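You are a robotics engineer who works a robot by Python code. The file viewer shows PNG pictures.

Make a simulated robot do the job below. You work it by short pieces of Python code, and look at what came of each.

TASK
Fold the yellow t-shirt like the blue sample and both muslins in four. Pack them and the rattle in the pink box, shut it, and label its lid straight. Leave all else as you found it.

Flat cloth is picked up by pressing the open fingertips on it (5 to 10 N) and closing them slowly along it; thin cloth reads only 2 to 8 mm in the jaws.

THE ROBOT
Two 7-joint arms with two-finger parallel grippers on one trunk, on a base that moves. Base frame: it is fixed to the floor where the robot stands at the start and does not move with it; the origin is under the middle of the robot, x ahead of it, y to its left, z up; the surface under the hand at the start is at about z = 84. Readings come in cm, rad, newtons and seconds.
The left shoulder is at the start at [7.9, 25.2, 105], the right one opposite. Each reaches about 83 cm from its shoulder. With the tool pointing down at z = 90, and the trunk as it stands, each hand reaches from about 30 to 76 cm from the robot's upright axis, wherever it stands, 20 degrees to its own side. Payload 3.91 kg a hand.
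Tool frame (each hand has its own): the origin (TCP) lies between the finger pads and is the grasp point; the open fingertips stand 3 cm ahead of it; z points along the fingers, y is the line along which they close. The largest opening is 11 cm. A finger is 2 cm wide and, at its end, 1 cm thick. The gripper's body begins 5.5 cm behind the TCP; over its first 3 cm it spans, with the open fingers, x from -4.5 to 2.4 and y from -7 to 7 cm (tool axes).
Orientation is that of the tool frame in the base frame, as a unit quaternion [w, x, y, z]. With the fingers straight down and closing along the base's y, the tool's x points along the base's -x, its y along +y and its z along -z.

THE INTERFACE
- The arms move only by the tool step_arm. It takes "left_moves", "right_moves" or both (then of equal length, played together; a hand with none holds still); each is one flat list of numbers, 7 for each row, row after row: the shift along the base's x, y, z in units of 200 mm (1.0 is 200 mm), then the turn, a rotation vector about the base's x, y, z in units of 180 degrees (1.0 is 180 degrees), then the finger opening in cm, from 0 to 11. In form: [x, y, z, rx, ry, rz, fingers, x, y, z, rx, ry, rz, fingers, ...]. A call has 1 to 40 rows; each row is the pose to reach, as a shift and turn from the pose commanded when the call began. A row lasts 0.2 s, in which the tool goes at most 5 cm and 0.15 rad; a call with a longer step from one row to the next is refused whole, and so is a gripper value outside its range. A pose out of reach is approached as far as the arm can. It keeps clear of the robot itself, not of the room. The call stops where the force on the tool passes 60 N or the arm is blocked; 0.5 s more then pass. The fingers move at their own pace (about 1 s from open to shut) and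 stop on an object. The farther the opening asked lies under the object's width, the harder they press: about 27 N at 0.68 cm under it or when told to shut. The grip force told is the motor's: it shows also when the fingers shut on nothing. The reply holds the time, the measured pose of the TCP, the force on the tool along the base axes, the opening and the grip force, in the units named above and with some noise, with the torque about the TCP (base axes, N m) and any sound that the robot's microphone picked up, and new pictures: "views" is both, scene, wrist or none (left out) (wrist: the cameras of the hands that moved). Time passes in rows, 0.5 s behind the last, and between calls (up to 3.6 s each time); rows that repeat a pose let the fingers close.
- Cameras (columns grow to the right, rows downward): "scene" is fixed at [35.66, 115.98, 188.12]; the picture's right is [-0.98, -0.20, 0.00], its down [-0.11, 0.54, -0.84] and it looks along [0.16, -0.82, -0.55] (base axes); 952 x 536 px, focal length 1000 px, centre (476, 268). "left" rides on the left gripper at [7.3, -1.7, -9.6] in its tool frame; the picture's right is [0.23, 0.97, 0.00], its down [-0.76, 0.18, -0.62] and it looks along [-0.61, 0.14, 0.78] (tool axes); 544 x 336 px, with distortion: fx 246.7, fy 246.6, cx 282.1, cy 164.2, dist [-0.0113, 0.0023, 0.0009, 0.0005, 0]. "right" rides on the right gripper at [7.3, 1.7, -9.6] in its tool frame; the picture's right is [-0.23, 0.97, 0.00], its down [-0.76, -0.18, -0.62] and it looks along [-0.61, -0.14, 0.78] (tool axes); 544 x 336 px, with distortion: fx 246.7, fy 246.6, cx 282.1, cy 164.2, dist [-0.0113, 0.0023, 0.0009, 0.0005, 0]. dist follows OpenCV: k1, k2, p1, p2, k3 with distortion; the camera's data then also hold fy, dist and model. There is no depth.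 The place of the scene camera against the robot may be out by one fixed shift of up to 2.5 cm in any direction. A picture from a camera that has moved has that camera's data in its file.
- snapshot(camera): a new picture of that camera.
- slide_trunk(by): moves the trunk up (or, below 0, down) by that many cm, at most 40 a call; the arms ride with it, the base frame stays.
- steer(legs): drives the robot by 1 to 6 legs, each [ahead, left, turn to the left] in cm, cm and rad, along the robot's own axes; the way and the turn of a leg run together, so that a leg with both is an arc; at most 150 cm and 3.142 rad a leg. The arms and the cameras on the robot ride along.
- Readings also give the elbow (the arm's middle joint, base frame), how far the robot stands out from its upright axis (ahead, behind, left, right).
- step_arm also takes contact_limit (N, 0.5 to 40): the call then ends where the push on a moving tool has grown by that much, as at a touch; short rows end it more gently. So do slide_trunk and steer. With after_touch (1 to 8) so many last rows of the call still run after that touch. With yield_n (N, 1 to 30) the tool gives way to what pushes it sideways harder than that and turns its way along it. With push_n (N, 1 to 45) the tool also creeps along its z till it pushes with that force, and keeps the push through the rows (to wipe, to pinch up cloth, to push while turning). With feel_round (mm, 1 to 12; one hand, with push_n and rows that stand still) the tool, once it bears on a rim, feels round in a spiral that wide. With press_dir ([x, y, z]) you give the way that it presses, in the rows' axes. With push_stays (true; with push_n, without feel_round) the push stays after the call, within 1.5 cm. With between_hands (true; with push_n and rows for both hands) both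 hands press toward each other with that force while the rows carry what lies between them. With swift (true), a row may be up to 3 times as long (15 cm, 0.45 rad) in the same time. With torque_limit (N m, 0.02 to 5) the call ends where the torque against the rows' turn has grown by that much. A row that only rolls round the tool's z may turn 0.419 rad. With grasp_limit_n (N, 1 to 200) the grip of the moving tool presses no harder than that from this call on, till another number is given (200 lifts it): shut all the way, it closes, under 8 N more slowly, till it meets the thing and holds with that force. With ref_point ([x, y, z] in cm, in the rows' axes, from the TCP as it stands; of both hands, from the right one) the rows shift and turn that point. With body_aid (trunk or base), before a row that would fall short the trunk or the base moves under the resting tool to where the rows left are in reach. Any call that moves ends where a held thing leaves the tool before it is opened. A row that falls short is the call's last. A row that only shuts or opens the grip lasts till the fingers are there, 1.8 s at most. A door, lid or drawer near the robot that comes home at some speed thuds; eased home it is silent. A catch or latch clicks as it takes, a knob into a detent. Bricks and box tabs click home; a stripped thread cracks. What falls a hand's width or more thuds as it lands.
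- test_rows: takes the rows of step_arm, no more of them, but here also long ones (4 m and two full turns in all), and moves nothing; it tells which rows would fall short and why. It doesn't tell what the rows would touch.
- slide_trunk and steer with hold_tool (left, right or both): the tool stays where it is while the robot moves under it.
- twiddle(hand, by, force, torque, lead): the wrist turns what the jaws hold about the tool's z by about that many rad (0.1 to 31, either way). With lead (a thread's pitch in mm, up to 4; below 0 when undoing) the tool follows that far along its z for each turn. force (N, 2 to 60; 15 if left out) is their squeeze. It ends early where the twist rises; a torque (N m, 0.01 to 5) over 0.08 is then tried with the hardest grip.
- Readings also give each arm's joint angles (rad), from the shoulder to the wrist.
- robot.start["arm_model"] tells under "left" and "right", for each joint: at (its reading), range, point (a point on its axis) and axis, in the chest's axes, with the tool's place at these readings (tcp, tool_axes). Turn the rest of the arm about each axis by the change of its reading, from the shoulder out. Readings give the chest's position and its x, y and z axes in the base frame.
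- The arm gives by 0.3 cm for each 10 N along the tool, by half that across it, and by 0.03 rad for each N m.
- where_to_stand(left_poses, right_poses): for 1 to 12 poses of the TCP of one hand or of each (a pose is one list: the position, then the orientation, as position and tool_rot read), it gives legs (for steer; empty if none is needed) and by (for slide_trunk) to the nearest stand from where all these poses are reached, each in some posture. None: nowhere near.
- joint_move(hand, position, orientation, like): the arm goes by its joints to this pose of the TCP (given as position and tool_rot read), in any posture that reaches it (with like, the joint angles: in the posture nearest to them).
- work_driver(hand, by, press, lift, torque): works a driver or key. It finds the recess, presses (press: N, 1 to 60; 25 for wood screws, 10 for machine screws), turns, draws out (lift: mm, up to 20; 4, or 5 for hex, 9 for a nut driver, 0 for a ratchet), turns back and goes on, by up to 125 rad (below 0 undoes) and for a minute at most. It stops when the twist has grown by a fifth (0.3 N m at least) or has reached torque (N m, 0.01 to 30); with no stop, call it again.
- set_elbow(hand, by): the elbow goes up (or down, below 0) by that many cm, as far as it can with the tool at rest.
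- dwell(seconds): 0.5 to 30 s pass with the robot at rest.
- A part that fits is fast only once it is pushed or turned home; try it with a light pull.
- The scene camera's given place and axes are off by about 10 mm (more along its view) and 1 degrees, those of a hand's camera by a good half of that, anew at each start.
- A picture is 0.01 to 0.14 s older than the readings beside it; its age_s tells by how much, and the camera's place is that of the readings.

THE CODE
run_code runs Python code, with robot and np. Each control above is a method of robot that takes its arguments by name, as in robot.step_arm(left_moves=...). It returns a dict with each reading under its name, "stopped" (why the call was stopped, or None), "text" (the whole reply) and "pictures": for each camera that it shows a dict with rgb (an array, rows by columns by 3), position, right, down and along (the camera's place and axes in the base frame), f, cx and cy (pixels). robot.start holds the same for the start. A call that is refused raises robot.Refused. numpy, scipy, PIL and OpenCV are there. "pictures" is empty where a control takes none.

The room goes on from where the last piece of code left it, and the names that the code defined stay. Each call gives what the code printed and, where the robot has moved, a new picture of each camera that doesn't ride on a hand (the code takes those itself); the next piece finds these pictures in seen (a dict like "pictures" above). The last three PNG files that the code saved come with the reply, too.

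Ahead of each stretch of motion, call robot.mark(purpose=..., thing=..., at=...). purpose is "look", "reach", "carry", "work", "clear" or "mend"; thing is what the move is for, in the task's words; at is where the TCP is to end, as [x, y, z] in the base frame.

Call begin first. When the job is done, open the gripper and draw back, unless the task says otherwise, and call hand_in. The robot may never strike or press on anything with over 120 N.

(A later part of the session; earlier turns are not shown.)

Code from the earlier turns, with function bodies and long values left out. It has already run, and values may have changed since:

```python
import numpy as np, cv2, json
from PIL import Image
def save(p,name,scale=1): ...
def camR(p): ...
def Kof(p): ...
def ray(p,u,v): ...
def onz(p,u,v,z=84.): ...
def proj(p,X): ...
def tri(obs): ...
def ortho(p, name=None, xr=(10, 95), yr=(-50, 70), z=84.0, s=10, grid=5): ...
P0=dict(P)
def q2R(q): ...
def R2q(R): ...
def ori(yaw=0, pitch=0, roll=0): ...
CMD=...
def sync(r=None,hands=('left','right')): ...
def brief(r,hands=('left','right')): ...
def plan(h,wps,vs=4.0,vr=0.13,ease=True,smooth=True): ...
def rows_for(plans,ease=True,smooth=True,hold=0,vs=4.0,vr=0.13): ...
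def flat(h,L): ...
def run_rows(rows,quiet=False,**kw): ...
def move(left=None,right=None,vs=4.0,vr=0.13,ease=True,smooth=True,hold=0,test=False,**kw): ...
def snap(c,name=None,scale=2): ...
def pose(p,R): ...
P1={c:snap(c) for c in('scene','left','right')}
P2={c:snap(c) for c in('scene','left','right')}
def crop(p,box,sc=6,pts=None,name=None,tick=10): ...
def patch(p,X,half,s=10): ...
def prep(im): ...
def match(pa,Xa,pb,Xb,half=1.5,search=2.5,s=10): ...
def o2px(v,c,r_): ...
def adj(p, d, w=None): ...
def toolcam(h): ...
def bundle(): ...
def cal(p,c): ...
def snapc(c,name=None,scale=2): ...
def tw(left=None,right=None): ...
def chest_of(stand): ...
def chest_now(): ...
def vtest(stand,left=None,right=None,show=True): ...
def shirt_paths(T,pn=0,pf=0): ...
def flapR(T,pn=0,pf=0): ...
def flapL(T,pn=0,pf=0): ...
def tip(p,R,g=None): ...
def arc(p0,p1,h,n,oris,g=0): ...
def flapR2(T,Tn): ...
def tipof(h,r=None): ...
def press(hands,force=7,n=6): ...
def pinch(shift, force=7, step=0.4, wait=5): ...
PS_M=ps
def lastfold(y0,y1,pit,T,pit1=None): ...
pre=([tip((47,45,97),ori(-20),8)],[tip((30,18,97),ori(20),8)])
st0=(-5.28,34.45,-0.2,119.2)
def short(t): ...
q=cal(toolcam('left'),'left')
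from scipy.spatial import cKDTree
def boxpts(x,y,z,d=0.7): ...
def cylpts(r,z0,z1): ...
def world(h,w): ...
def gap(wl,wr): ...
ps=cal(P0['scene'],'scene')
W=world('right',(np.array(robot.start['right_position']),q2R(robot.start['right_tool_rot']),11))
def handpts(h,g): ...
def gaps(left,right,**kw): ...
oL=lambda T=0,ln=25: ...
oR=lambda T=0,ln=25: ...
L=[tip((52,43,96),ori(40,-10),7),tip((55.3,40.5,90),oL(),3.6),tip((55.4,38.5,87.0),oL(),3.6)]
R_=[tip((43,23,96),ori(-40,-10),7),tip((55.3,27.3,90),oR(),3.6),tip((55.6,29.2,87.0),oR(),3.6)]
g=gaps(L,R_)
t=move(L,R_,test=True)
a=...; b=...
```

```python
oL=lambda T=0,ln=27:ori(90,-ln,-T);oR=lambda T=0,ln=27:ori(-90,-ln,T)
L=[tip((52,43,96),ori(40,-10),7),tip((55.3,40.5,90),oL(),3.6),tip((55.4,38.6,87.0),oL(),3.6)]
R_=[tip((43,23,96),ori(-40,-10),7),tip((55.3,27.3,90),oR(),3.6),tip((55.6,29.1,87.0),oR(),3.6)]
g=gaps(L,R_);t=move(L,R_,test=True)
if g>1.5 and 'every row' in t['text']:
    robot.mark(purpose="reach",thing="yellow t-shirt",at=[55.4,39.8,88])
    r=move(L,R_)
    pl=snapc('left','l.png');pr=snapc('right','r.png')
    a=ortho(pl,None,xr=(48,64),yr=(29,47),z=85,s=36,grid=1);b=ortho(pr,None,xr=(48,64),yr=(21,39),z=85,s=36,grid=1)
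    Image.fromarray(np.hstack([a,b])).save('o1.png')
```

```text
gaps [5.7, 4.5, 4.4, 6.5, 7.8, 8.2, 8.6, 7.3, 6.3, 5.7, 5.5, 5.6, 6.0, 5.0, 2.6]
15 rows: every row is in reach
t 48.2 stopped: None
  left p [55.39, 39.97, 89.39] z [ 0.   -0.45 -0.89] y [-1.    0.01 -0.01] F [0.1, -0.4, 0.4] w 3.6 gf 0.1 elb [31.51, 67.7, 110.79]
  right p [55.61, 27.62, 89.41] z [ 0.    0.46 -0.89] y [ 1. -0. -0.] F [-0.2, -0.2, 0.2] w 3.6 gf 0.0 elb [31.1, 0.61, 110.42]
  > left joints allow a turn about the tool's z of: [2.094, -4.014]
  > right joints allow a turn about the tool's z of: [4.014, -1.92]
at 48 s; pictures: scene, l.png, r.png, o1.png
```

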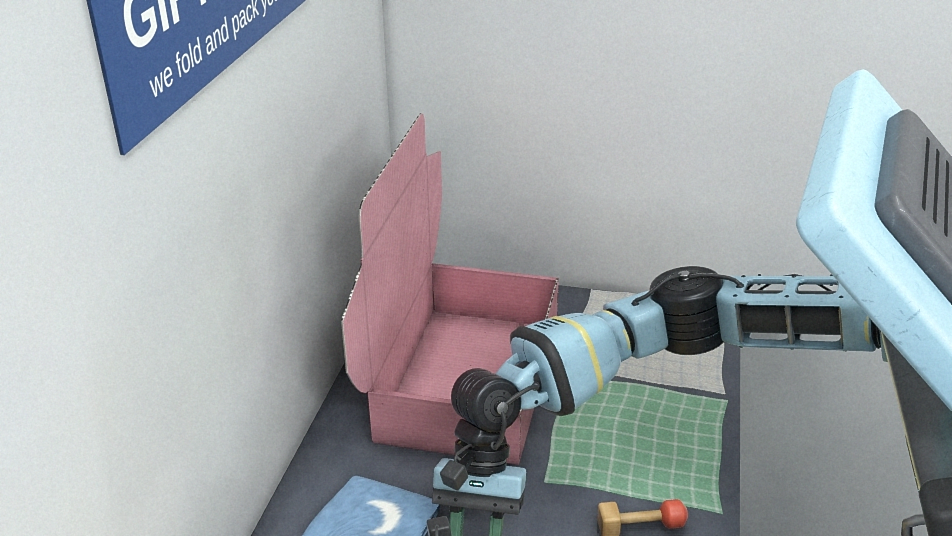

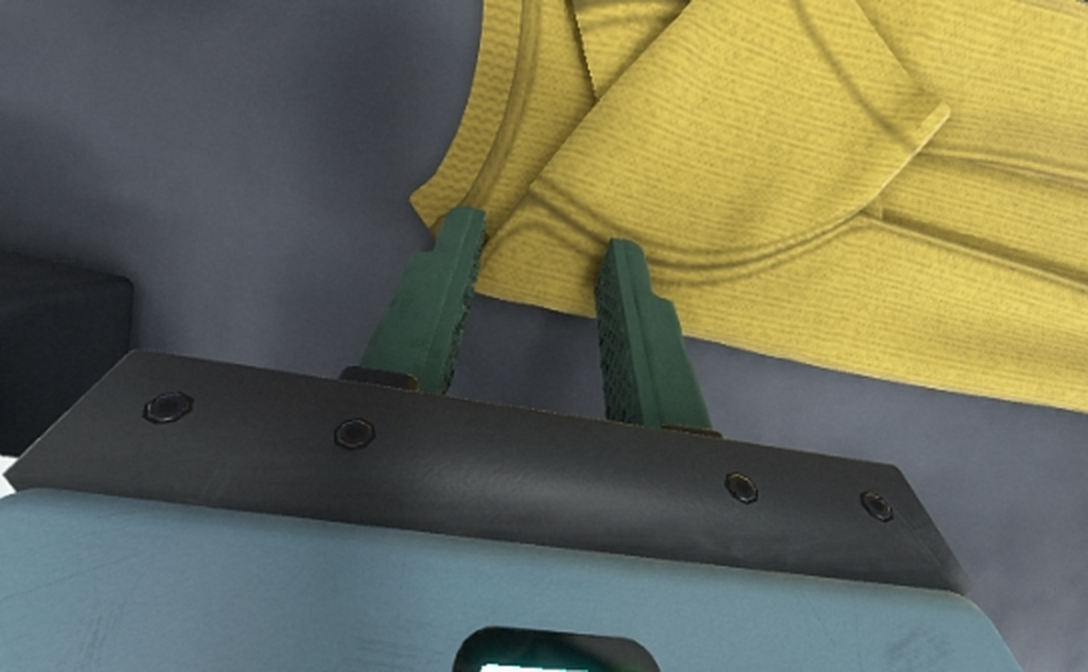

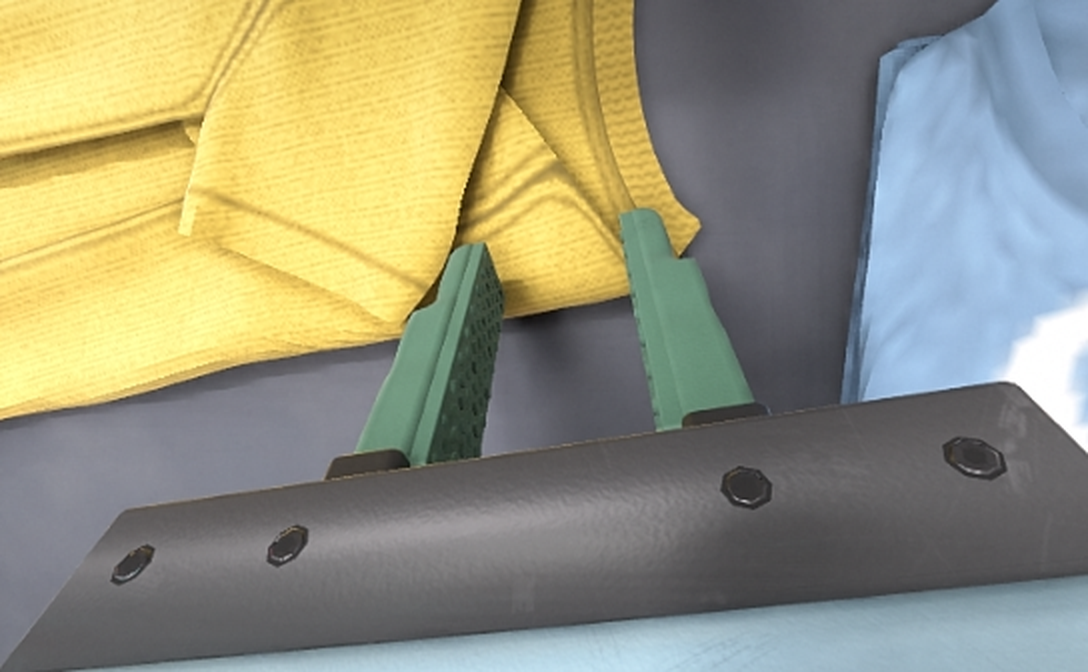

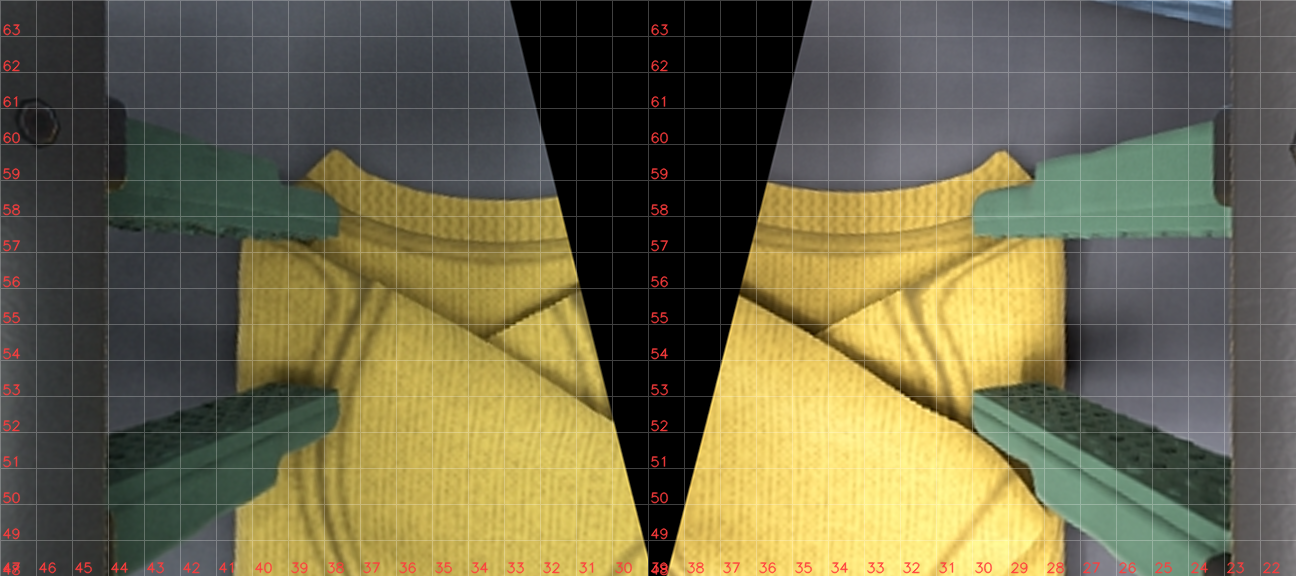

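```python
def pinch(shift,force=7,step=0.4,wait=5,**kw):
    rows={};n=max(int(np.floor(CMD[h]['g']/step+1e-6)) for h in shift)
    for h,s in shift.items():
        c=CMD[h];y=c['R'].apply([0,1,0]);y[2]=0;g0=c['g'];m=min(n,int(np.floor(g0/step+1e-6)))
        L=[(c['p'],c['R'],g0)]*(wait+n-m)
        for i in range(1,m+1):
            g=g0*(1-i/m);L.append((c['p']+s*y*(g0-max(g,0.4))/2,c['R'],g))
        rows[h]=L+[L[-1]]*2
    r=run_rows(rows,quiet=True,push_n=force,**kw);brief(r,list(shift));sync(r,list(shift))
    for h in shift: CMD[h]['g']=0;print(h,'tip',np.round(tipof(h),2))
    return r
r=move([tip((55.1,38.55,85.7),oL(),3.6)],[tip((55.15,29.3,85.7),oR(),3.6)])
robot.mark(purpose="work",thing="yellow t-shirt",at=[29.5,40,89])
try: r=pinch({'left':1,'right':-1},wait=4,press_dir=[0,0,-1])
except robot.Refused as e:
    print('refused',e);r=pinch({'left':1,'right':-1},wait=4)
pl=snapc('left','l.png');pr=snapc('right','r.png')
```

```text
t 48.9 stopped: None
  left p [55.06, 39.87, 88.08] z [ 0.   -0.45 -0.89] y [-1.    0.01 -0.01] F [0.1, -0.4, 0.6] w 3.6 gf 0.1 elb [31.41, 67.6, 110.1]
  right p [55.22, 27.78, 88.12] z [ 0.    0.46 -0.89] y [ 1. -0.  0.] F [-0.3, -0.1, 0.4] w 3.6 gf 0.1 elb [30.9, 0.58, 109.71]
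  > left joints allow a turn about the tool's z of: [2.094, -4.014]
  > right joints allow a turn about the tool's z of: [4.014, -1.92]
t 56.8 stopped: None
  left p [53.53, 39.8, 87.79] z [ 0.01 -0.46 -0.89] y [-1.    0.01 -0.01] F [-0.2, -1.1, 8.4] w 0.45 gf 27.1 elb [31.01, 68.91, 109.89]
  right p [53.63, 27.82, 87.67] z [-0.    0.46 -0.89] y [ 1. -0. -0.] F [1.3, 0.8, 6.6] w 0.45 gf 9.4 elb [30.39, -0.61, 109.4]
  > left joints allow a turn about the tool's z of: [2.094, -3.84]
  > right joints allow a turn about the tool's z of: [3.84, -2.094]
left tip [53.55 38.43 85.12]
right tip [53.63 29.2  85.01]
at 57 s; pictures: scene, l.png, r.png
```

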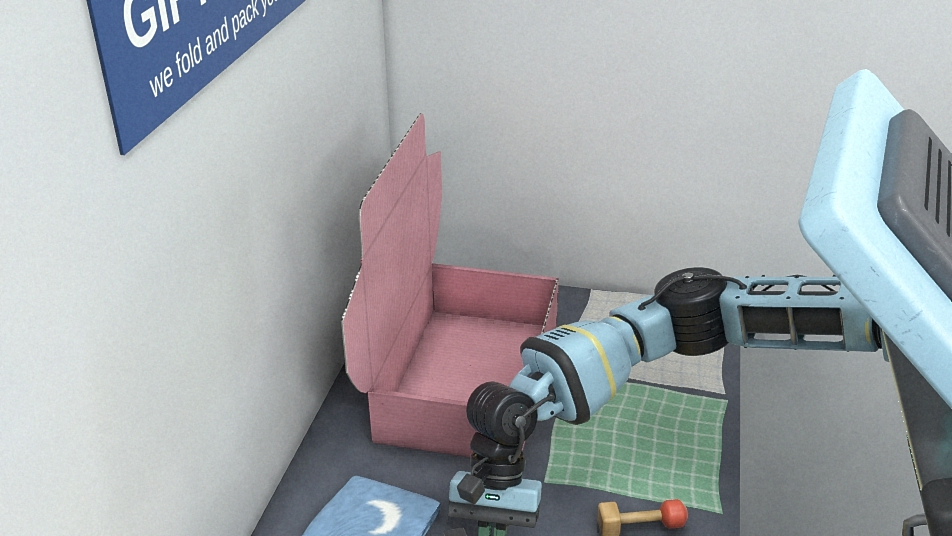

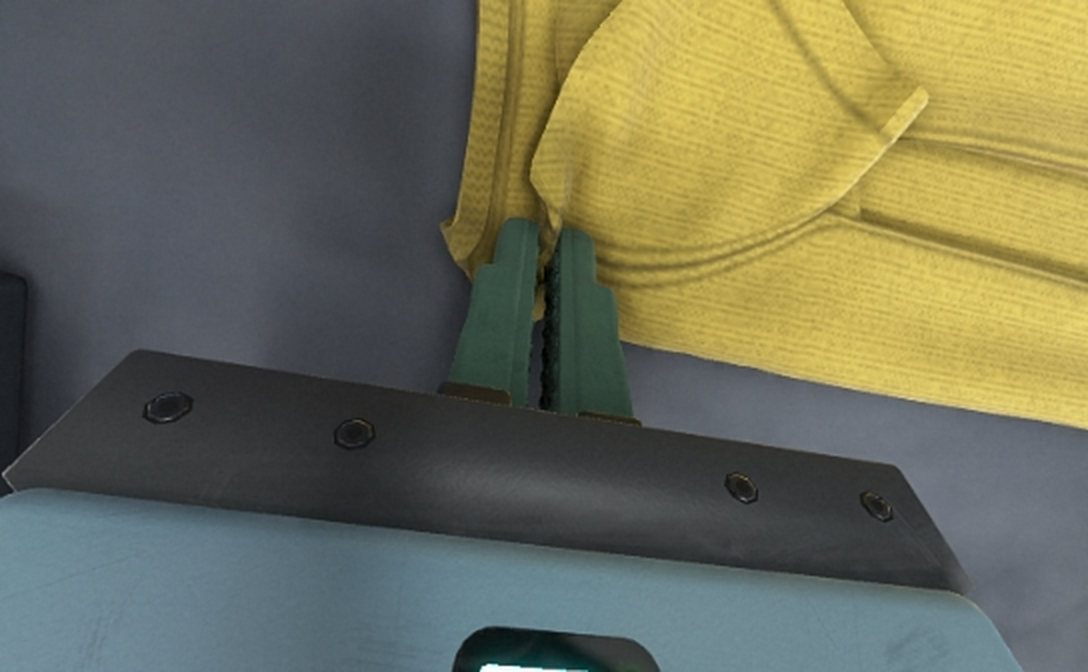

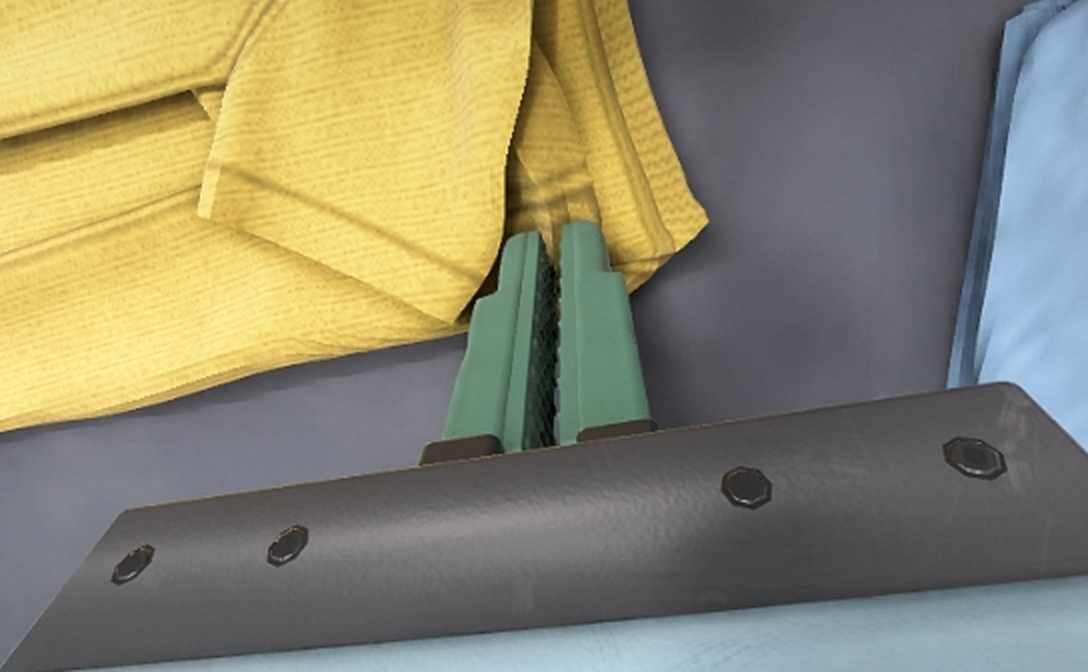

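```python
a0=tipof('left');b0=tipof('right')
L=arc(a0,(31.0,38.7,87.3),9.6,12,lambda f:oL(32*f))
R_=arc(b0,(31.1,29.45,87.3),9.6,12,lambda f:oR(32*f))
g=gaps(L,R_,vs=2.6);t=move(L,R_,vs=2.6,test=True)
if g>1.5 and 'every row' in t['text']:
    r=move(L,R_,vs=2.6)
    print(tipof('left'),tipof('right'))
    pl=snapc('left','l.png');pr=snapc('right','r.png')
    a=ortho(pl,None,xr=(20,48),yr=(24,46),z=85.8,s=30,grid=2);b=ortho(pr,None,xr=(20,48),yr=(24,46),z=85.8,s=30,grid=2)
    Image.fromarray(np.hstack([a,b])).save('o1.png')
```

```text
gaps [2.4, 2.3, 2.3, 2.3, 2.3, 2.3, 2.3, 2.3, 2.3, 2.3, 2.3, 2.3, 2.3, 2.3, 2.3]
15 rows: every row is in reach
t 60.4 stopped: None
  left p [29.53, 40.12, 89.18] z [ 0.47 -0.45 -0.76] y [-0.85 -0.   -0.53] F [0.9, -0.6, 0.7] w 0.42 gf 27.3 elb [24.6, 79.1, 106.98]
  right p [29.65, 28.1, 89.26] z [ 0.47  0.45 -0.76] y [0.85 0.   0.53] F [-0.3, 0.4, 0.7] w 0.38 gf 7.6 elb [23.6, -11.01, 106.5]
  > left joints allow a turn about the tool's z of: [3.665, -3.84]
  > right joints allow a turn about the tool's z of: [3.84, -3.665]
[30.94248767 38.76883847 86.90420539] [31.06235257 29.45141853 86.98427414]
at 61 s; pictures: scene, l.png, r.png, o1.png
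```

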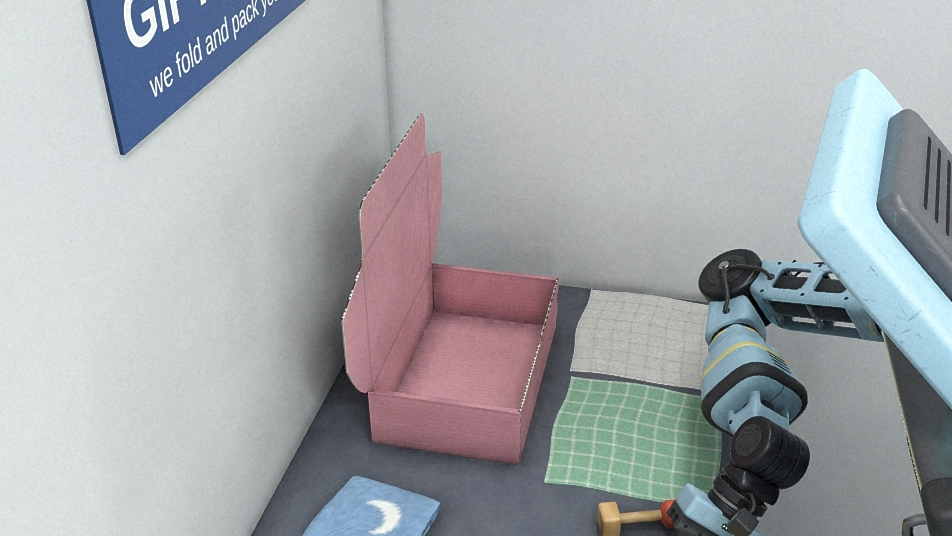

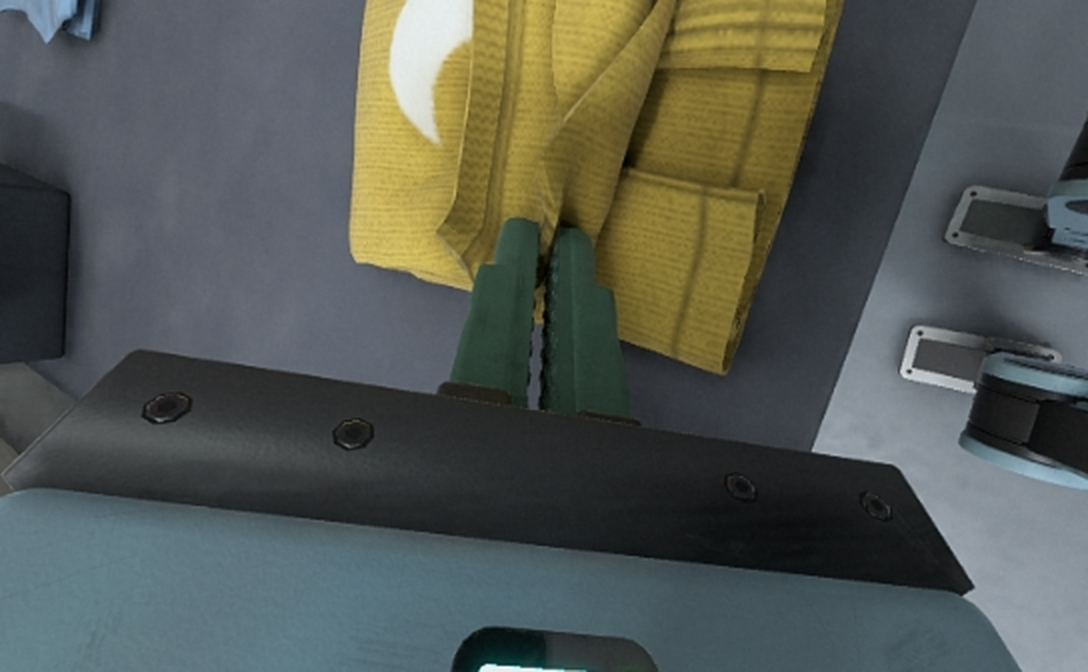

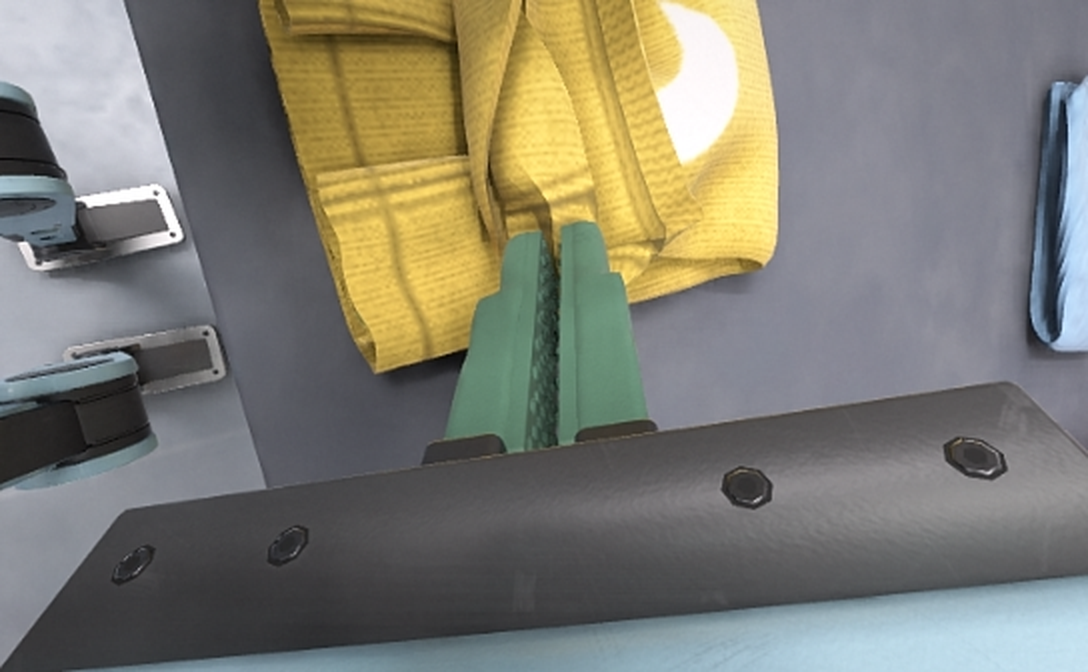

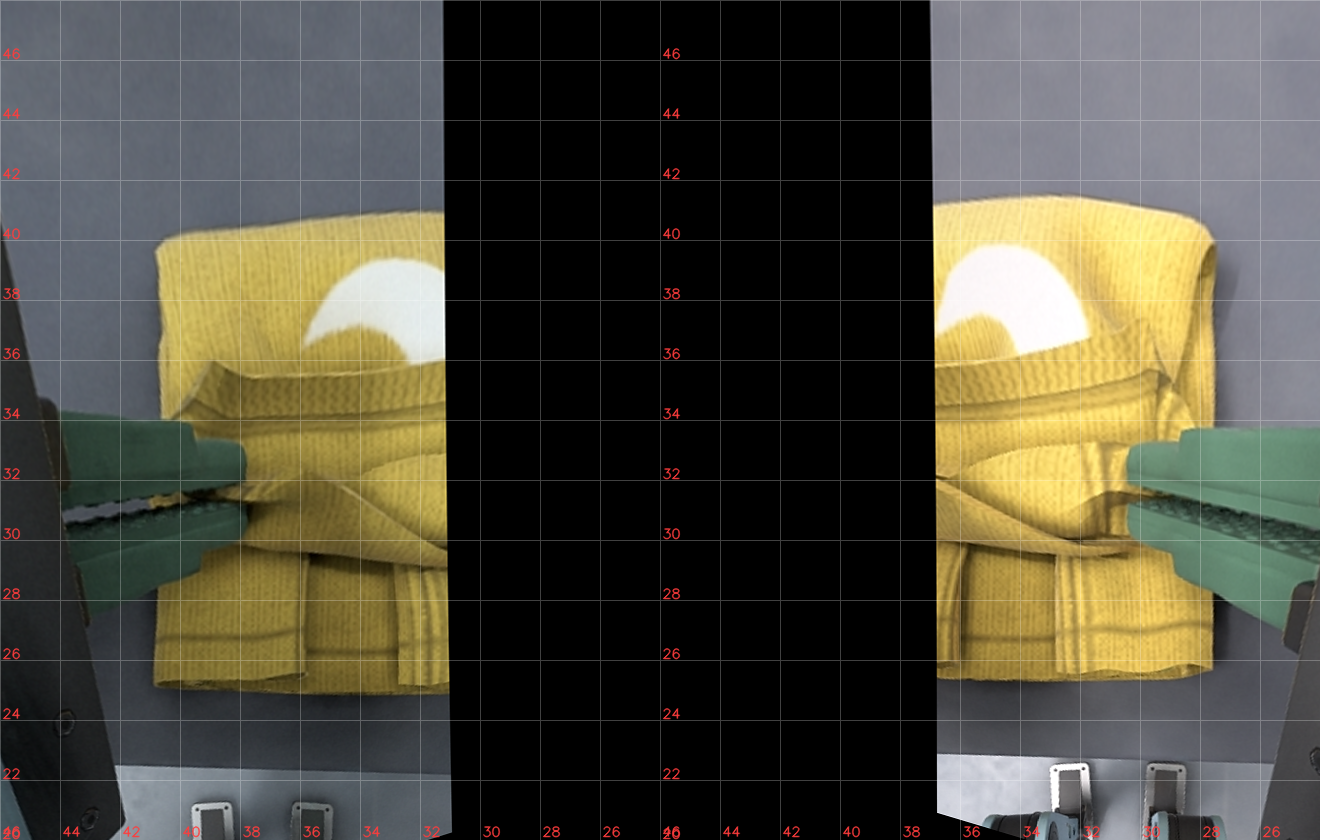

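```python
robot.mark(purpose="clear",thing="yellow t-shirt",at=[27,44,98])
seq=[(30.8,87.5,32,1.4),(30.3,87.5,26,2.2),(29.3,87.3,19,2.2),(28,87.15,12,2.2),(26.6,87.05,5,2.2),(25.2,87.05,0,2.2),(23.8,87.1,0,2.2),(22.7,87.8,0,2.2)]
rows={'left':[tip((x,38.7,z),oL(T),g) for x,z,T,g in seq],'right':[tip((x,29.45,z),oR(T),g) for x,z,T,g in seq]}
rows['left']+=[tip((23,39.2,90.5),oL(),3),tip((25,39.8,93.5),oL(0,24),5),tip((28,40.5,96),oL(0,21),8),tip((30,41,97),oL(0,19),10)]
rows['right']+=[tip((23,28.8,90.5),oR(),3),tip((25,27,93.5),oR(0,24),5),tip((28,25,96),oR(0,21),8),tip((30,24,97),oR(0,19),10)]
print([round(float(gap(a,b)),1) for a,b in zip(rows['left'],rows['right'])])
t=robot.test_rows(left_moves=flat('left',rows['left']),right_moves=flat('right',rows['right']));print(t['text'])
if 'every row' in t['text']:
    r=run_rows(rows)
    pl=snapc('left','l.png');pr=snapc('right','r.png')
    a=ortho(pl,None,xr=(20,48),yr=(22,46),z=85.6,s=28,grid=2);b=ortho(pr,None,xr=(20,48),yr=(22,46),z=85.6,s=28,grid=2)
    Image.fromarray(np.hstack([a,b])).save('o1.png')
```

```text
[2.3, 2.3, 2.3, 2.3, 2.3, 2.3, 2.3, 2.3, 3.5, 4.3, 5.4, 5.9]
every row is in reach
t 64.0 stopped: None
  left p [29.92, 42.1, 99.47] z [-0.   -0.32 -0.95] y [-1.   -0.01  0.01] F [0.1, 0.1, 0.1] w 9.97 gf 0.0 elb [27.18, 79.0, 117.59]
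  right p [29.96, 22.96, 99.53] z [-0.01  0.32 -0.95] y [ 1.    0.   -0.01] F [-0.4, 0.0, 0.3] w 10.05 gf 0.1 elb [24.42, -13.38, 116.9]
  > left joints allow a turn about the tool's z of: [2.967, -2.967]
  > right joints allow a turn about the tool's z of: [2.967, -2.793]
at 64 s; pictures: scene, l.png, r.png, o1.png
```

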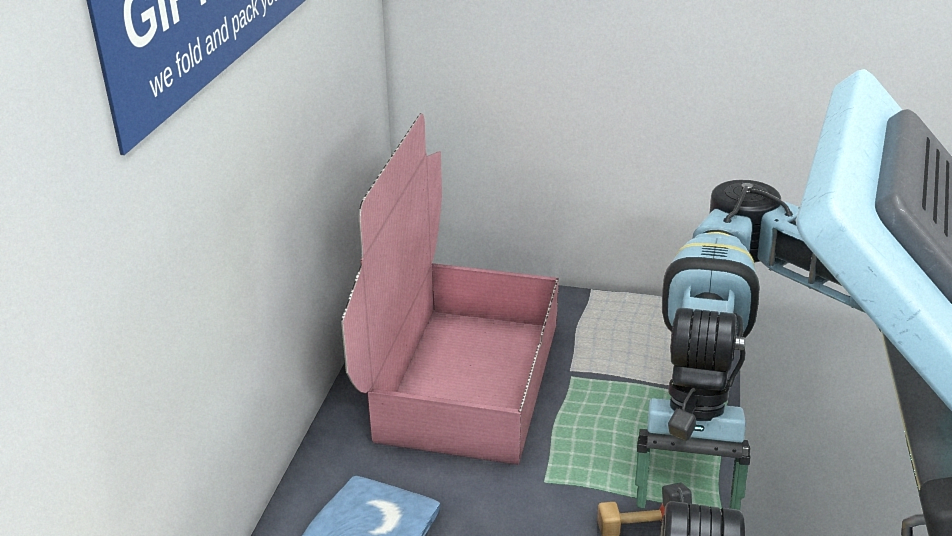

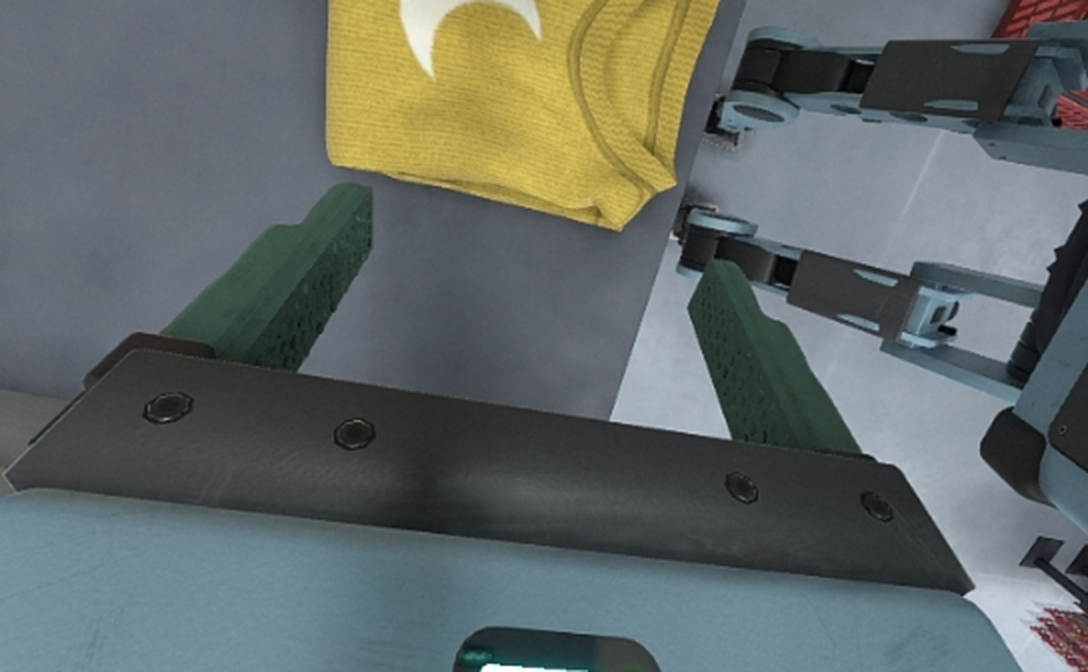

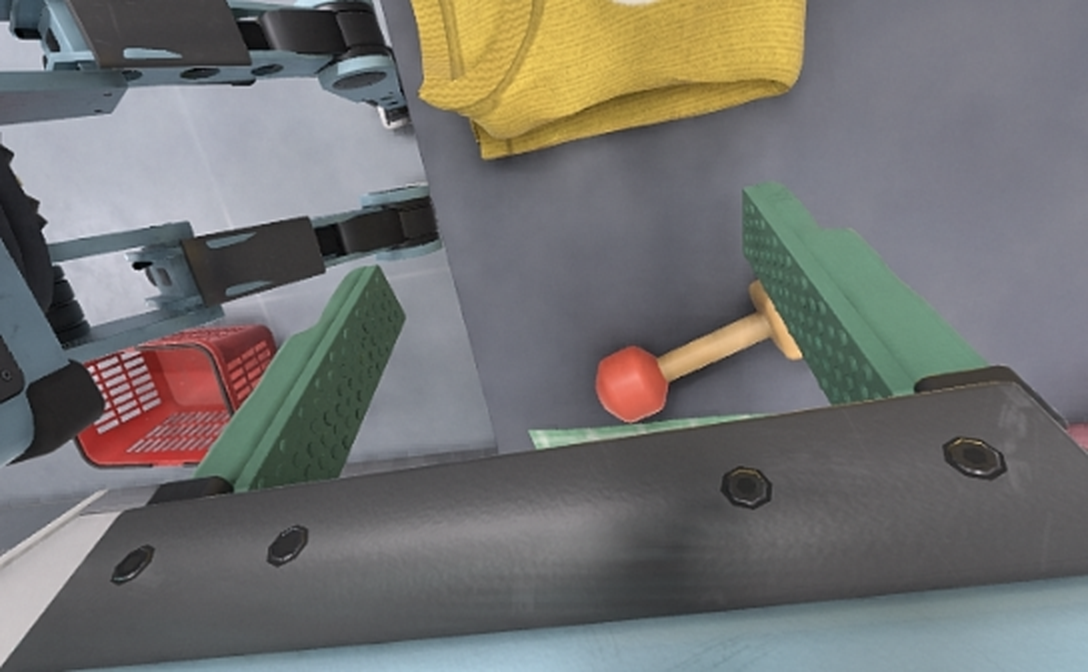

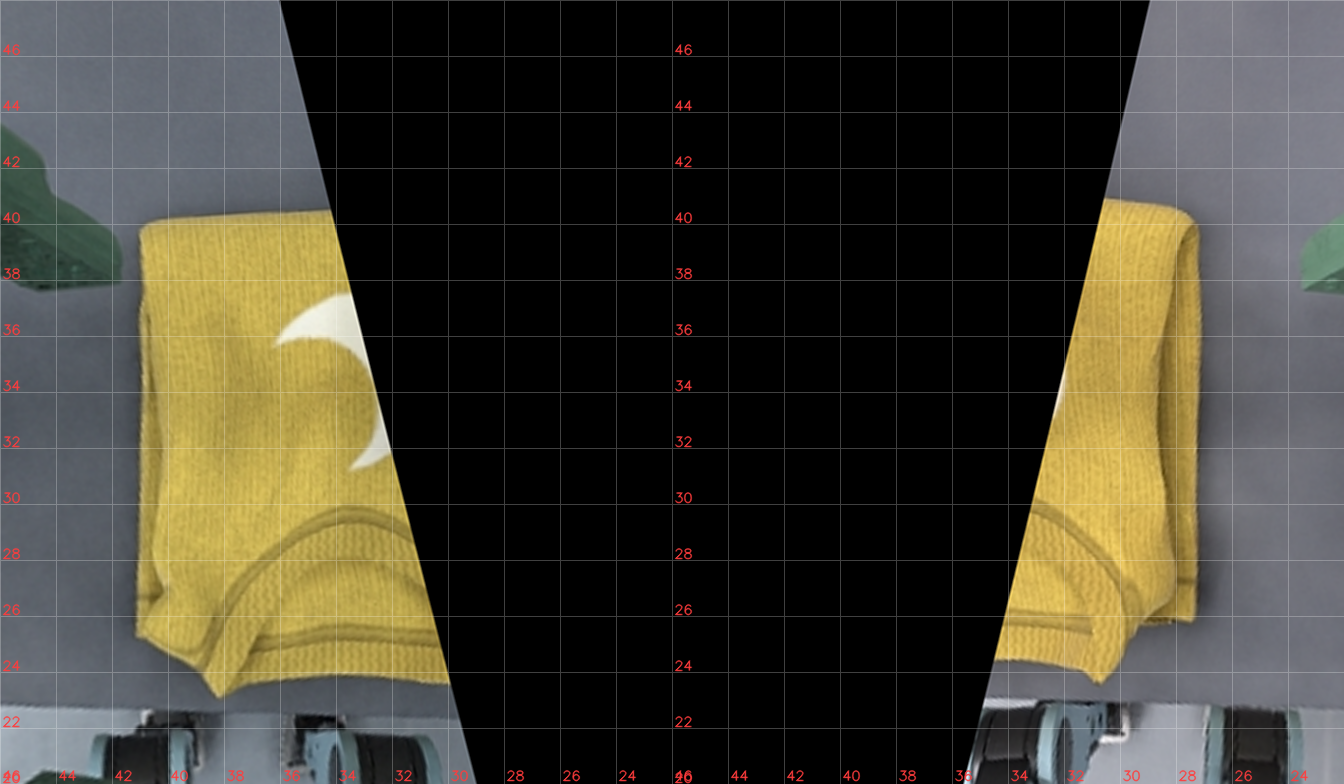

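```python
PSH=(pl,pr)
ps=snapc('scene')
for uv in((42,200),(135,165),(120,230),(45,228),(100,175)): print(uv,np.round(onz(pr,*uv,z=0),0),np.round(onz(pr,*uv,z=25),0))
print('wall foot',[np.round(onz(pr,*uv,z=0),0) for uv in((230,226),(130,236))])
X,e=tri([(pr,316,192),(cal(seen['scene'],'scene') if False else PS_M,674,514)]);print('ball',X,e)
pm=cal(P2['scene'],'scene')
# clearest scene picture of the muslins
ortho(ps,'o1.png',xr=(18,56),yr=(-45,22),z=84.15,s=20,grid=2)
crop(pr,(0,140,280,270),4,name='c.png');
```

```text
(42, 200) [-123.   -7.    0.] [-88.   1.  25.]
(135, 165) [-59.   2.   0.] [-39.   8.  25.]
(120, 230) [-85. -33.   0.] [-59. -20.  25.]
(45, 228) [-132.  -24.    0.] [-95. -13.  25.]
(100, 175) [-81.   1.   0.] [-55.   6.  25.]
wall foot [array([-21., -40.,   0.]), array([-81., -38.,   0.])]
ball [30.66113204 14.36676108 85.85615853] [array([-2. ,  0.2]), array([-1.6, -0.3])]
at 64 s; pictures: o1.png, c.png
```

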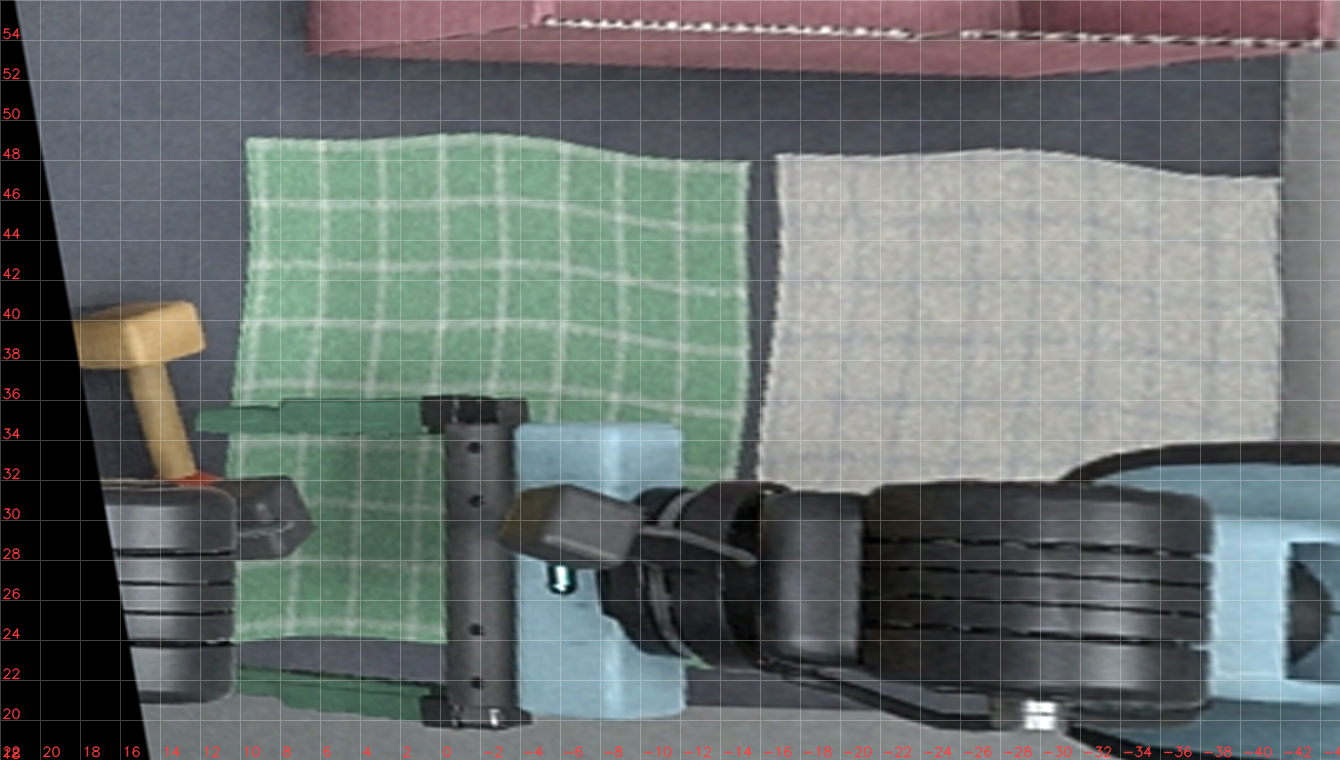

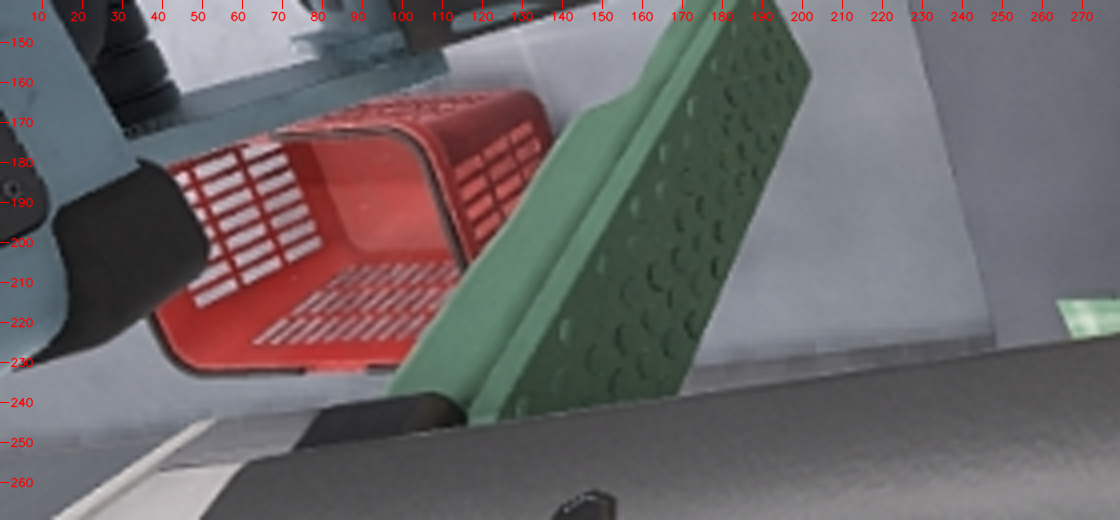

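```python
def onx(p,u,v,x):
    d=ray(p,u,v);o=np.array(p['position'],float);return o+d*(x-o[0])/d[0]
def ony(p,u,v,y):
    d=ray(p,u,v);o=np.array(p['position'],float);return o+d*(y-o[1])/d[1]
for uv in((383.5,5),(386.5,70),(390,150)):
    print([np.round(onx(ps,*uv,x),1) for x in(87,88,90)])
print('back edge',[np.round(onz(ps,*uv,84.1),1) for uv in((252,535),(300,447),(343,368))])
a=ps['rgb'].astype(float);a=np.clip((a-60)*1.6,0,255).astype(np.uint8);Image.fromarray(a).resize((1428,804),Image.LANCZOS).save('c.png')
a=P1['right']['rgb'];Image.fromarray(np.vstack([P0['right']['rgb'],a])).resize((1088,1344),Image.LANCZOS).save('c2.png')
```

```text
[array([ 87. , -52.7, 133. ]), array([ 88. , -56.1, 131.9]), array([ 90. , -62.8, 129.7])]
[array([ 87. , -51.9, 121.2]), array([ 88. , -55.3, 119.9]), array([ 90. , -62. , 117.2])]
[array([ 87. , -50.7, 105.7]), array([ 88., -54., 104.]), array([ 90. , -60.7, 100.7])]
back edge [array([87.2, 26.7, 84.1]), array([86.6,  8.7, 84.1]), array([ 85.9, -11.1,  84.1])]
at 64 s; pictures: c.png, c2.png
```

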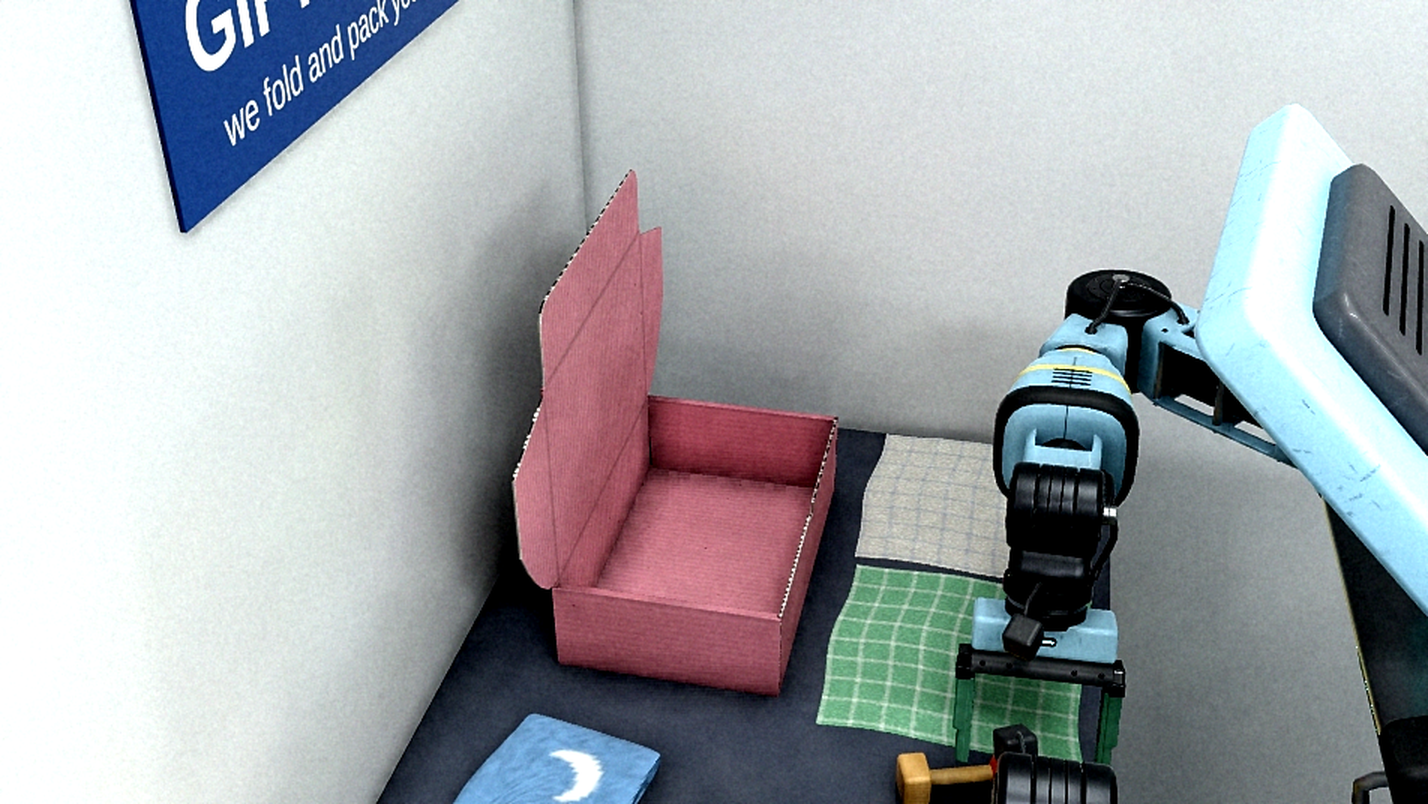

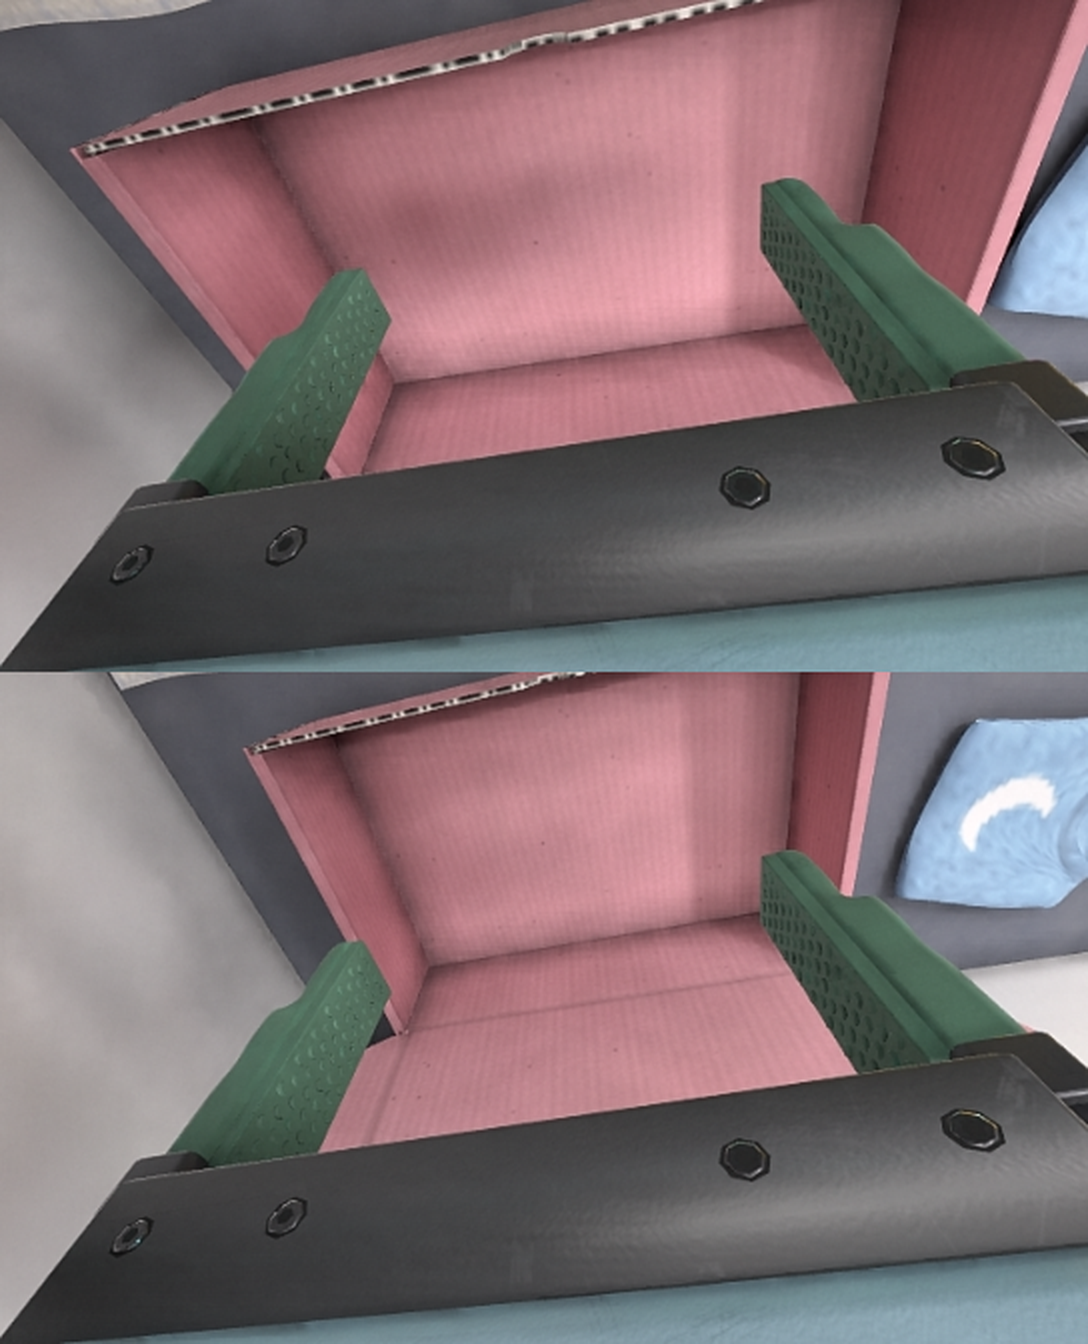

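```python
ims=[snap('right')['rgb'].astype(float) for _ in range(6)]
q=dict(pr);m=np.mean(ims,0);q['rgb']=np.clip((m-70)*2.0,0,255).astype(np.uint8)
crop(q,(0,190,280,280),5,name='c.png')
ortho(q,'o1.png',xr=(-140,30),yr=(-75,40),z=0,s=6,grid=10);
print(pr['position'])
```

```text
[ 31.78024358  26.51557407 110.27329365]
at 64 s; pictures: c.png, o1.png
```

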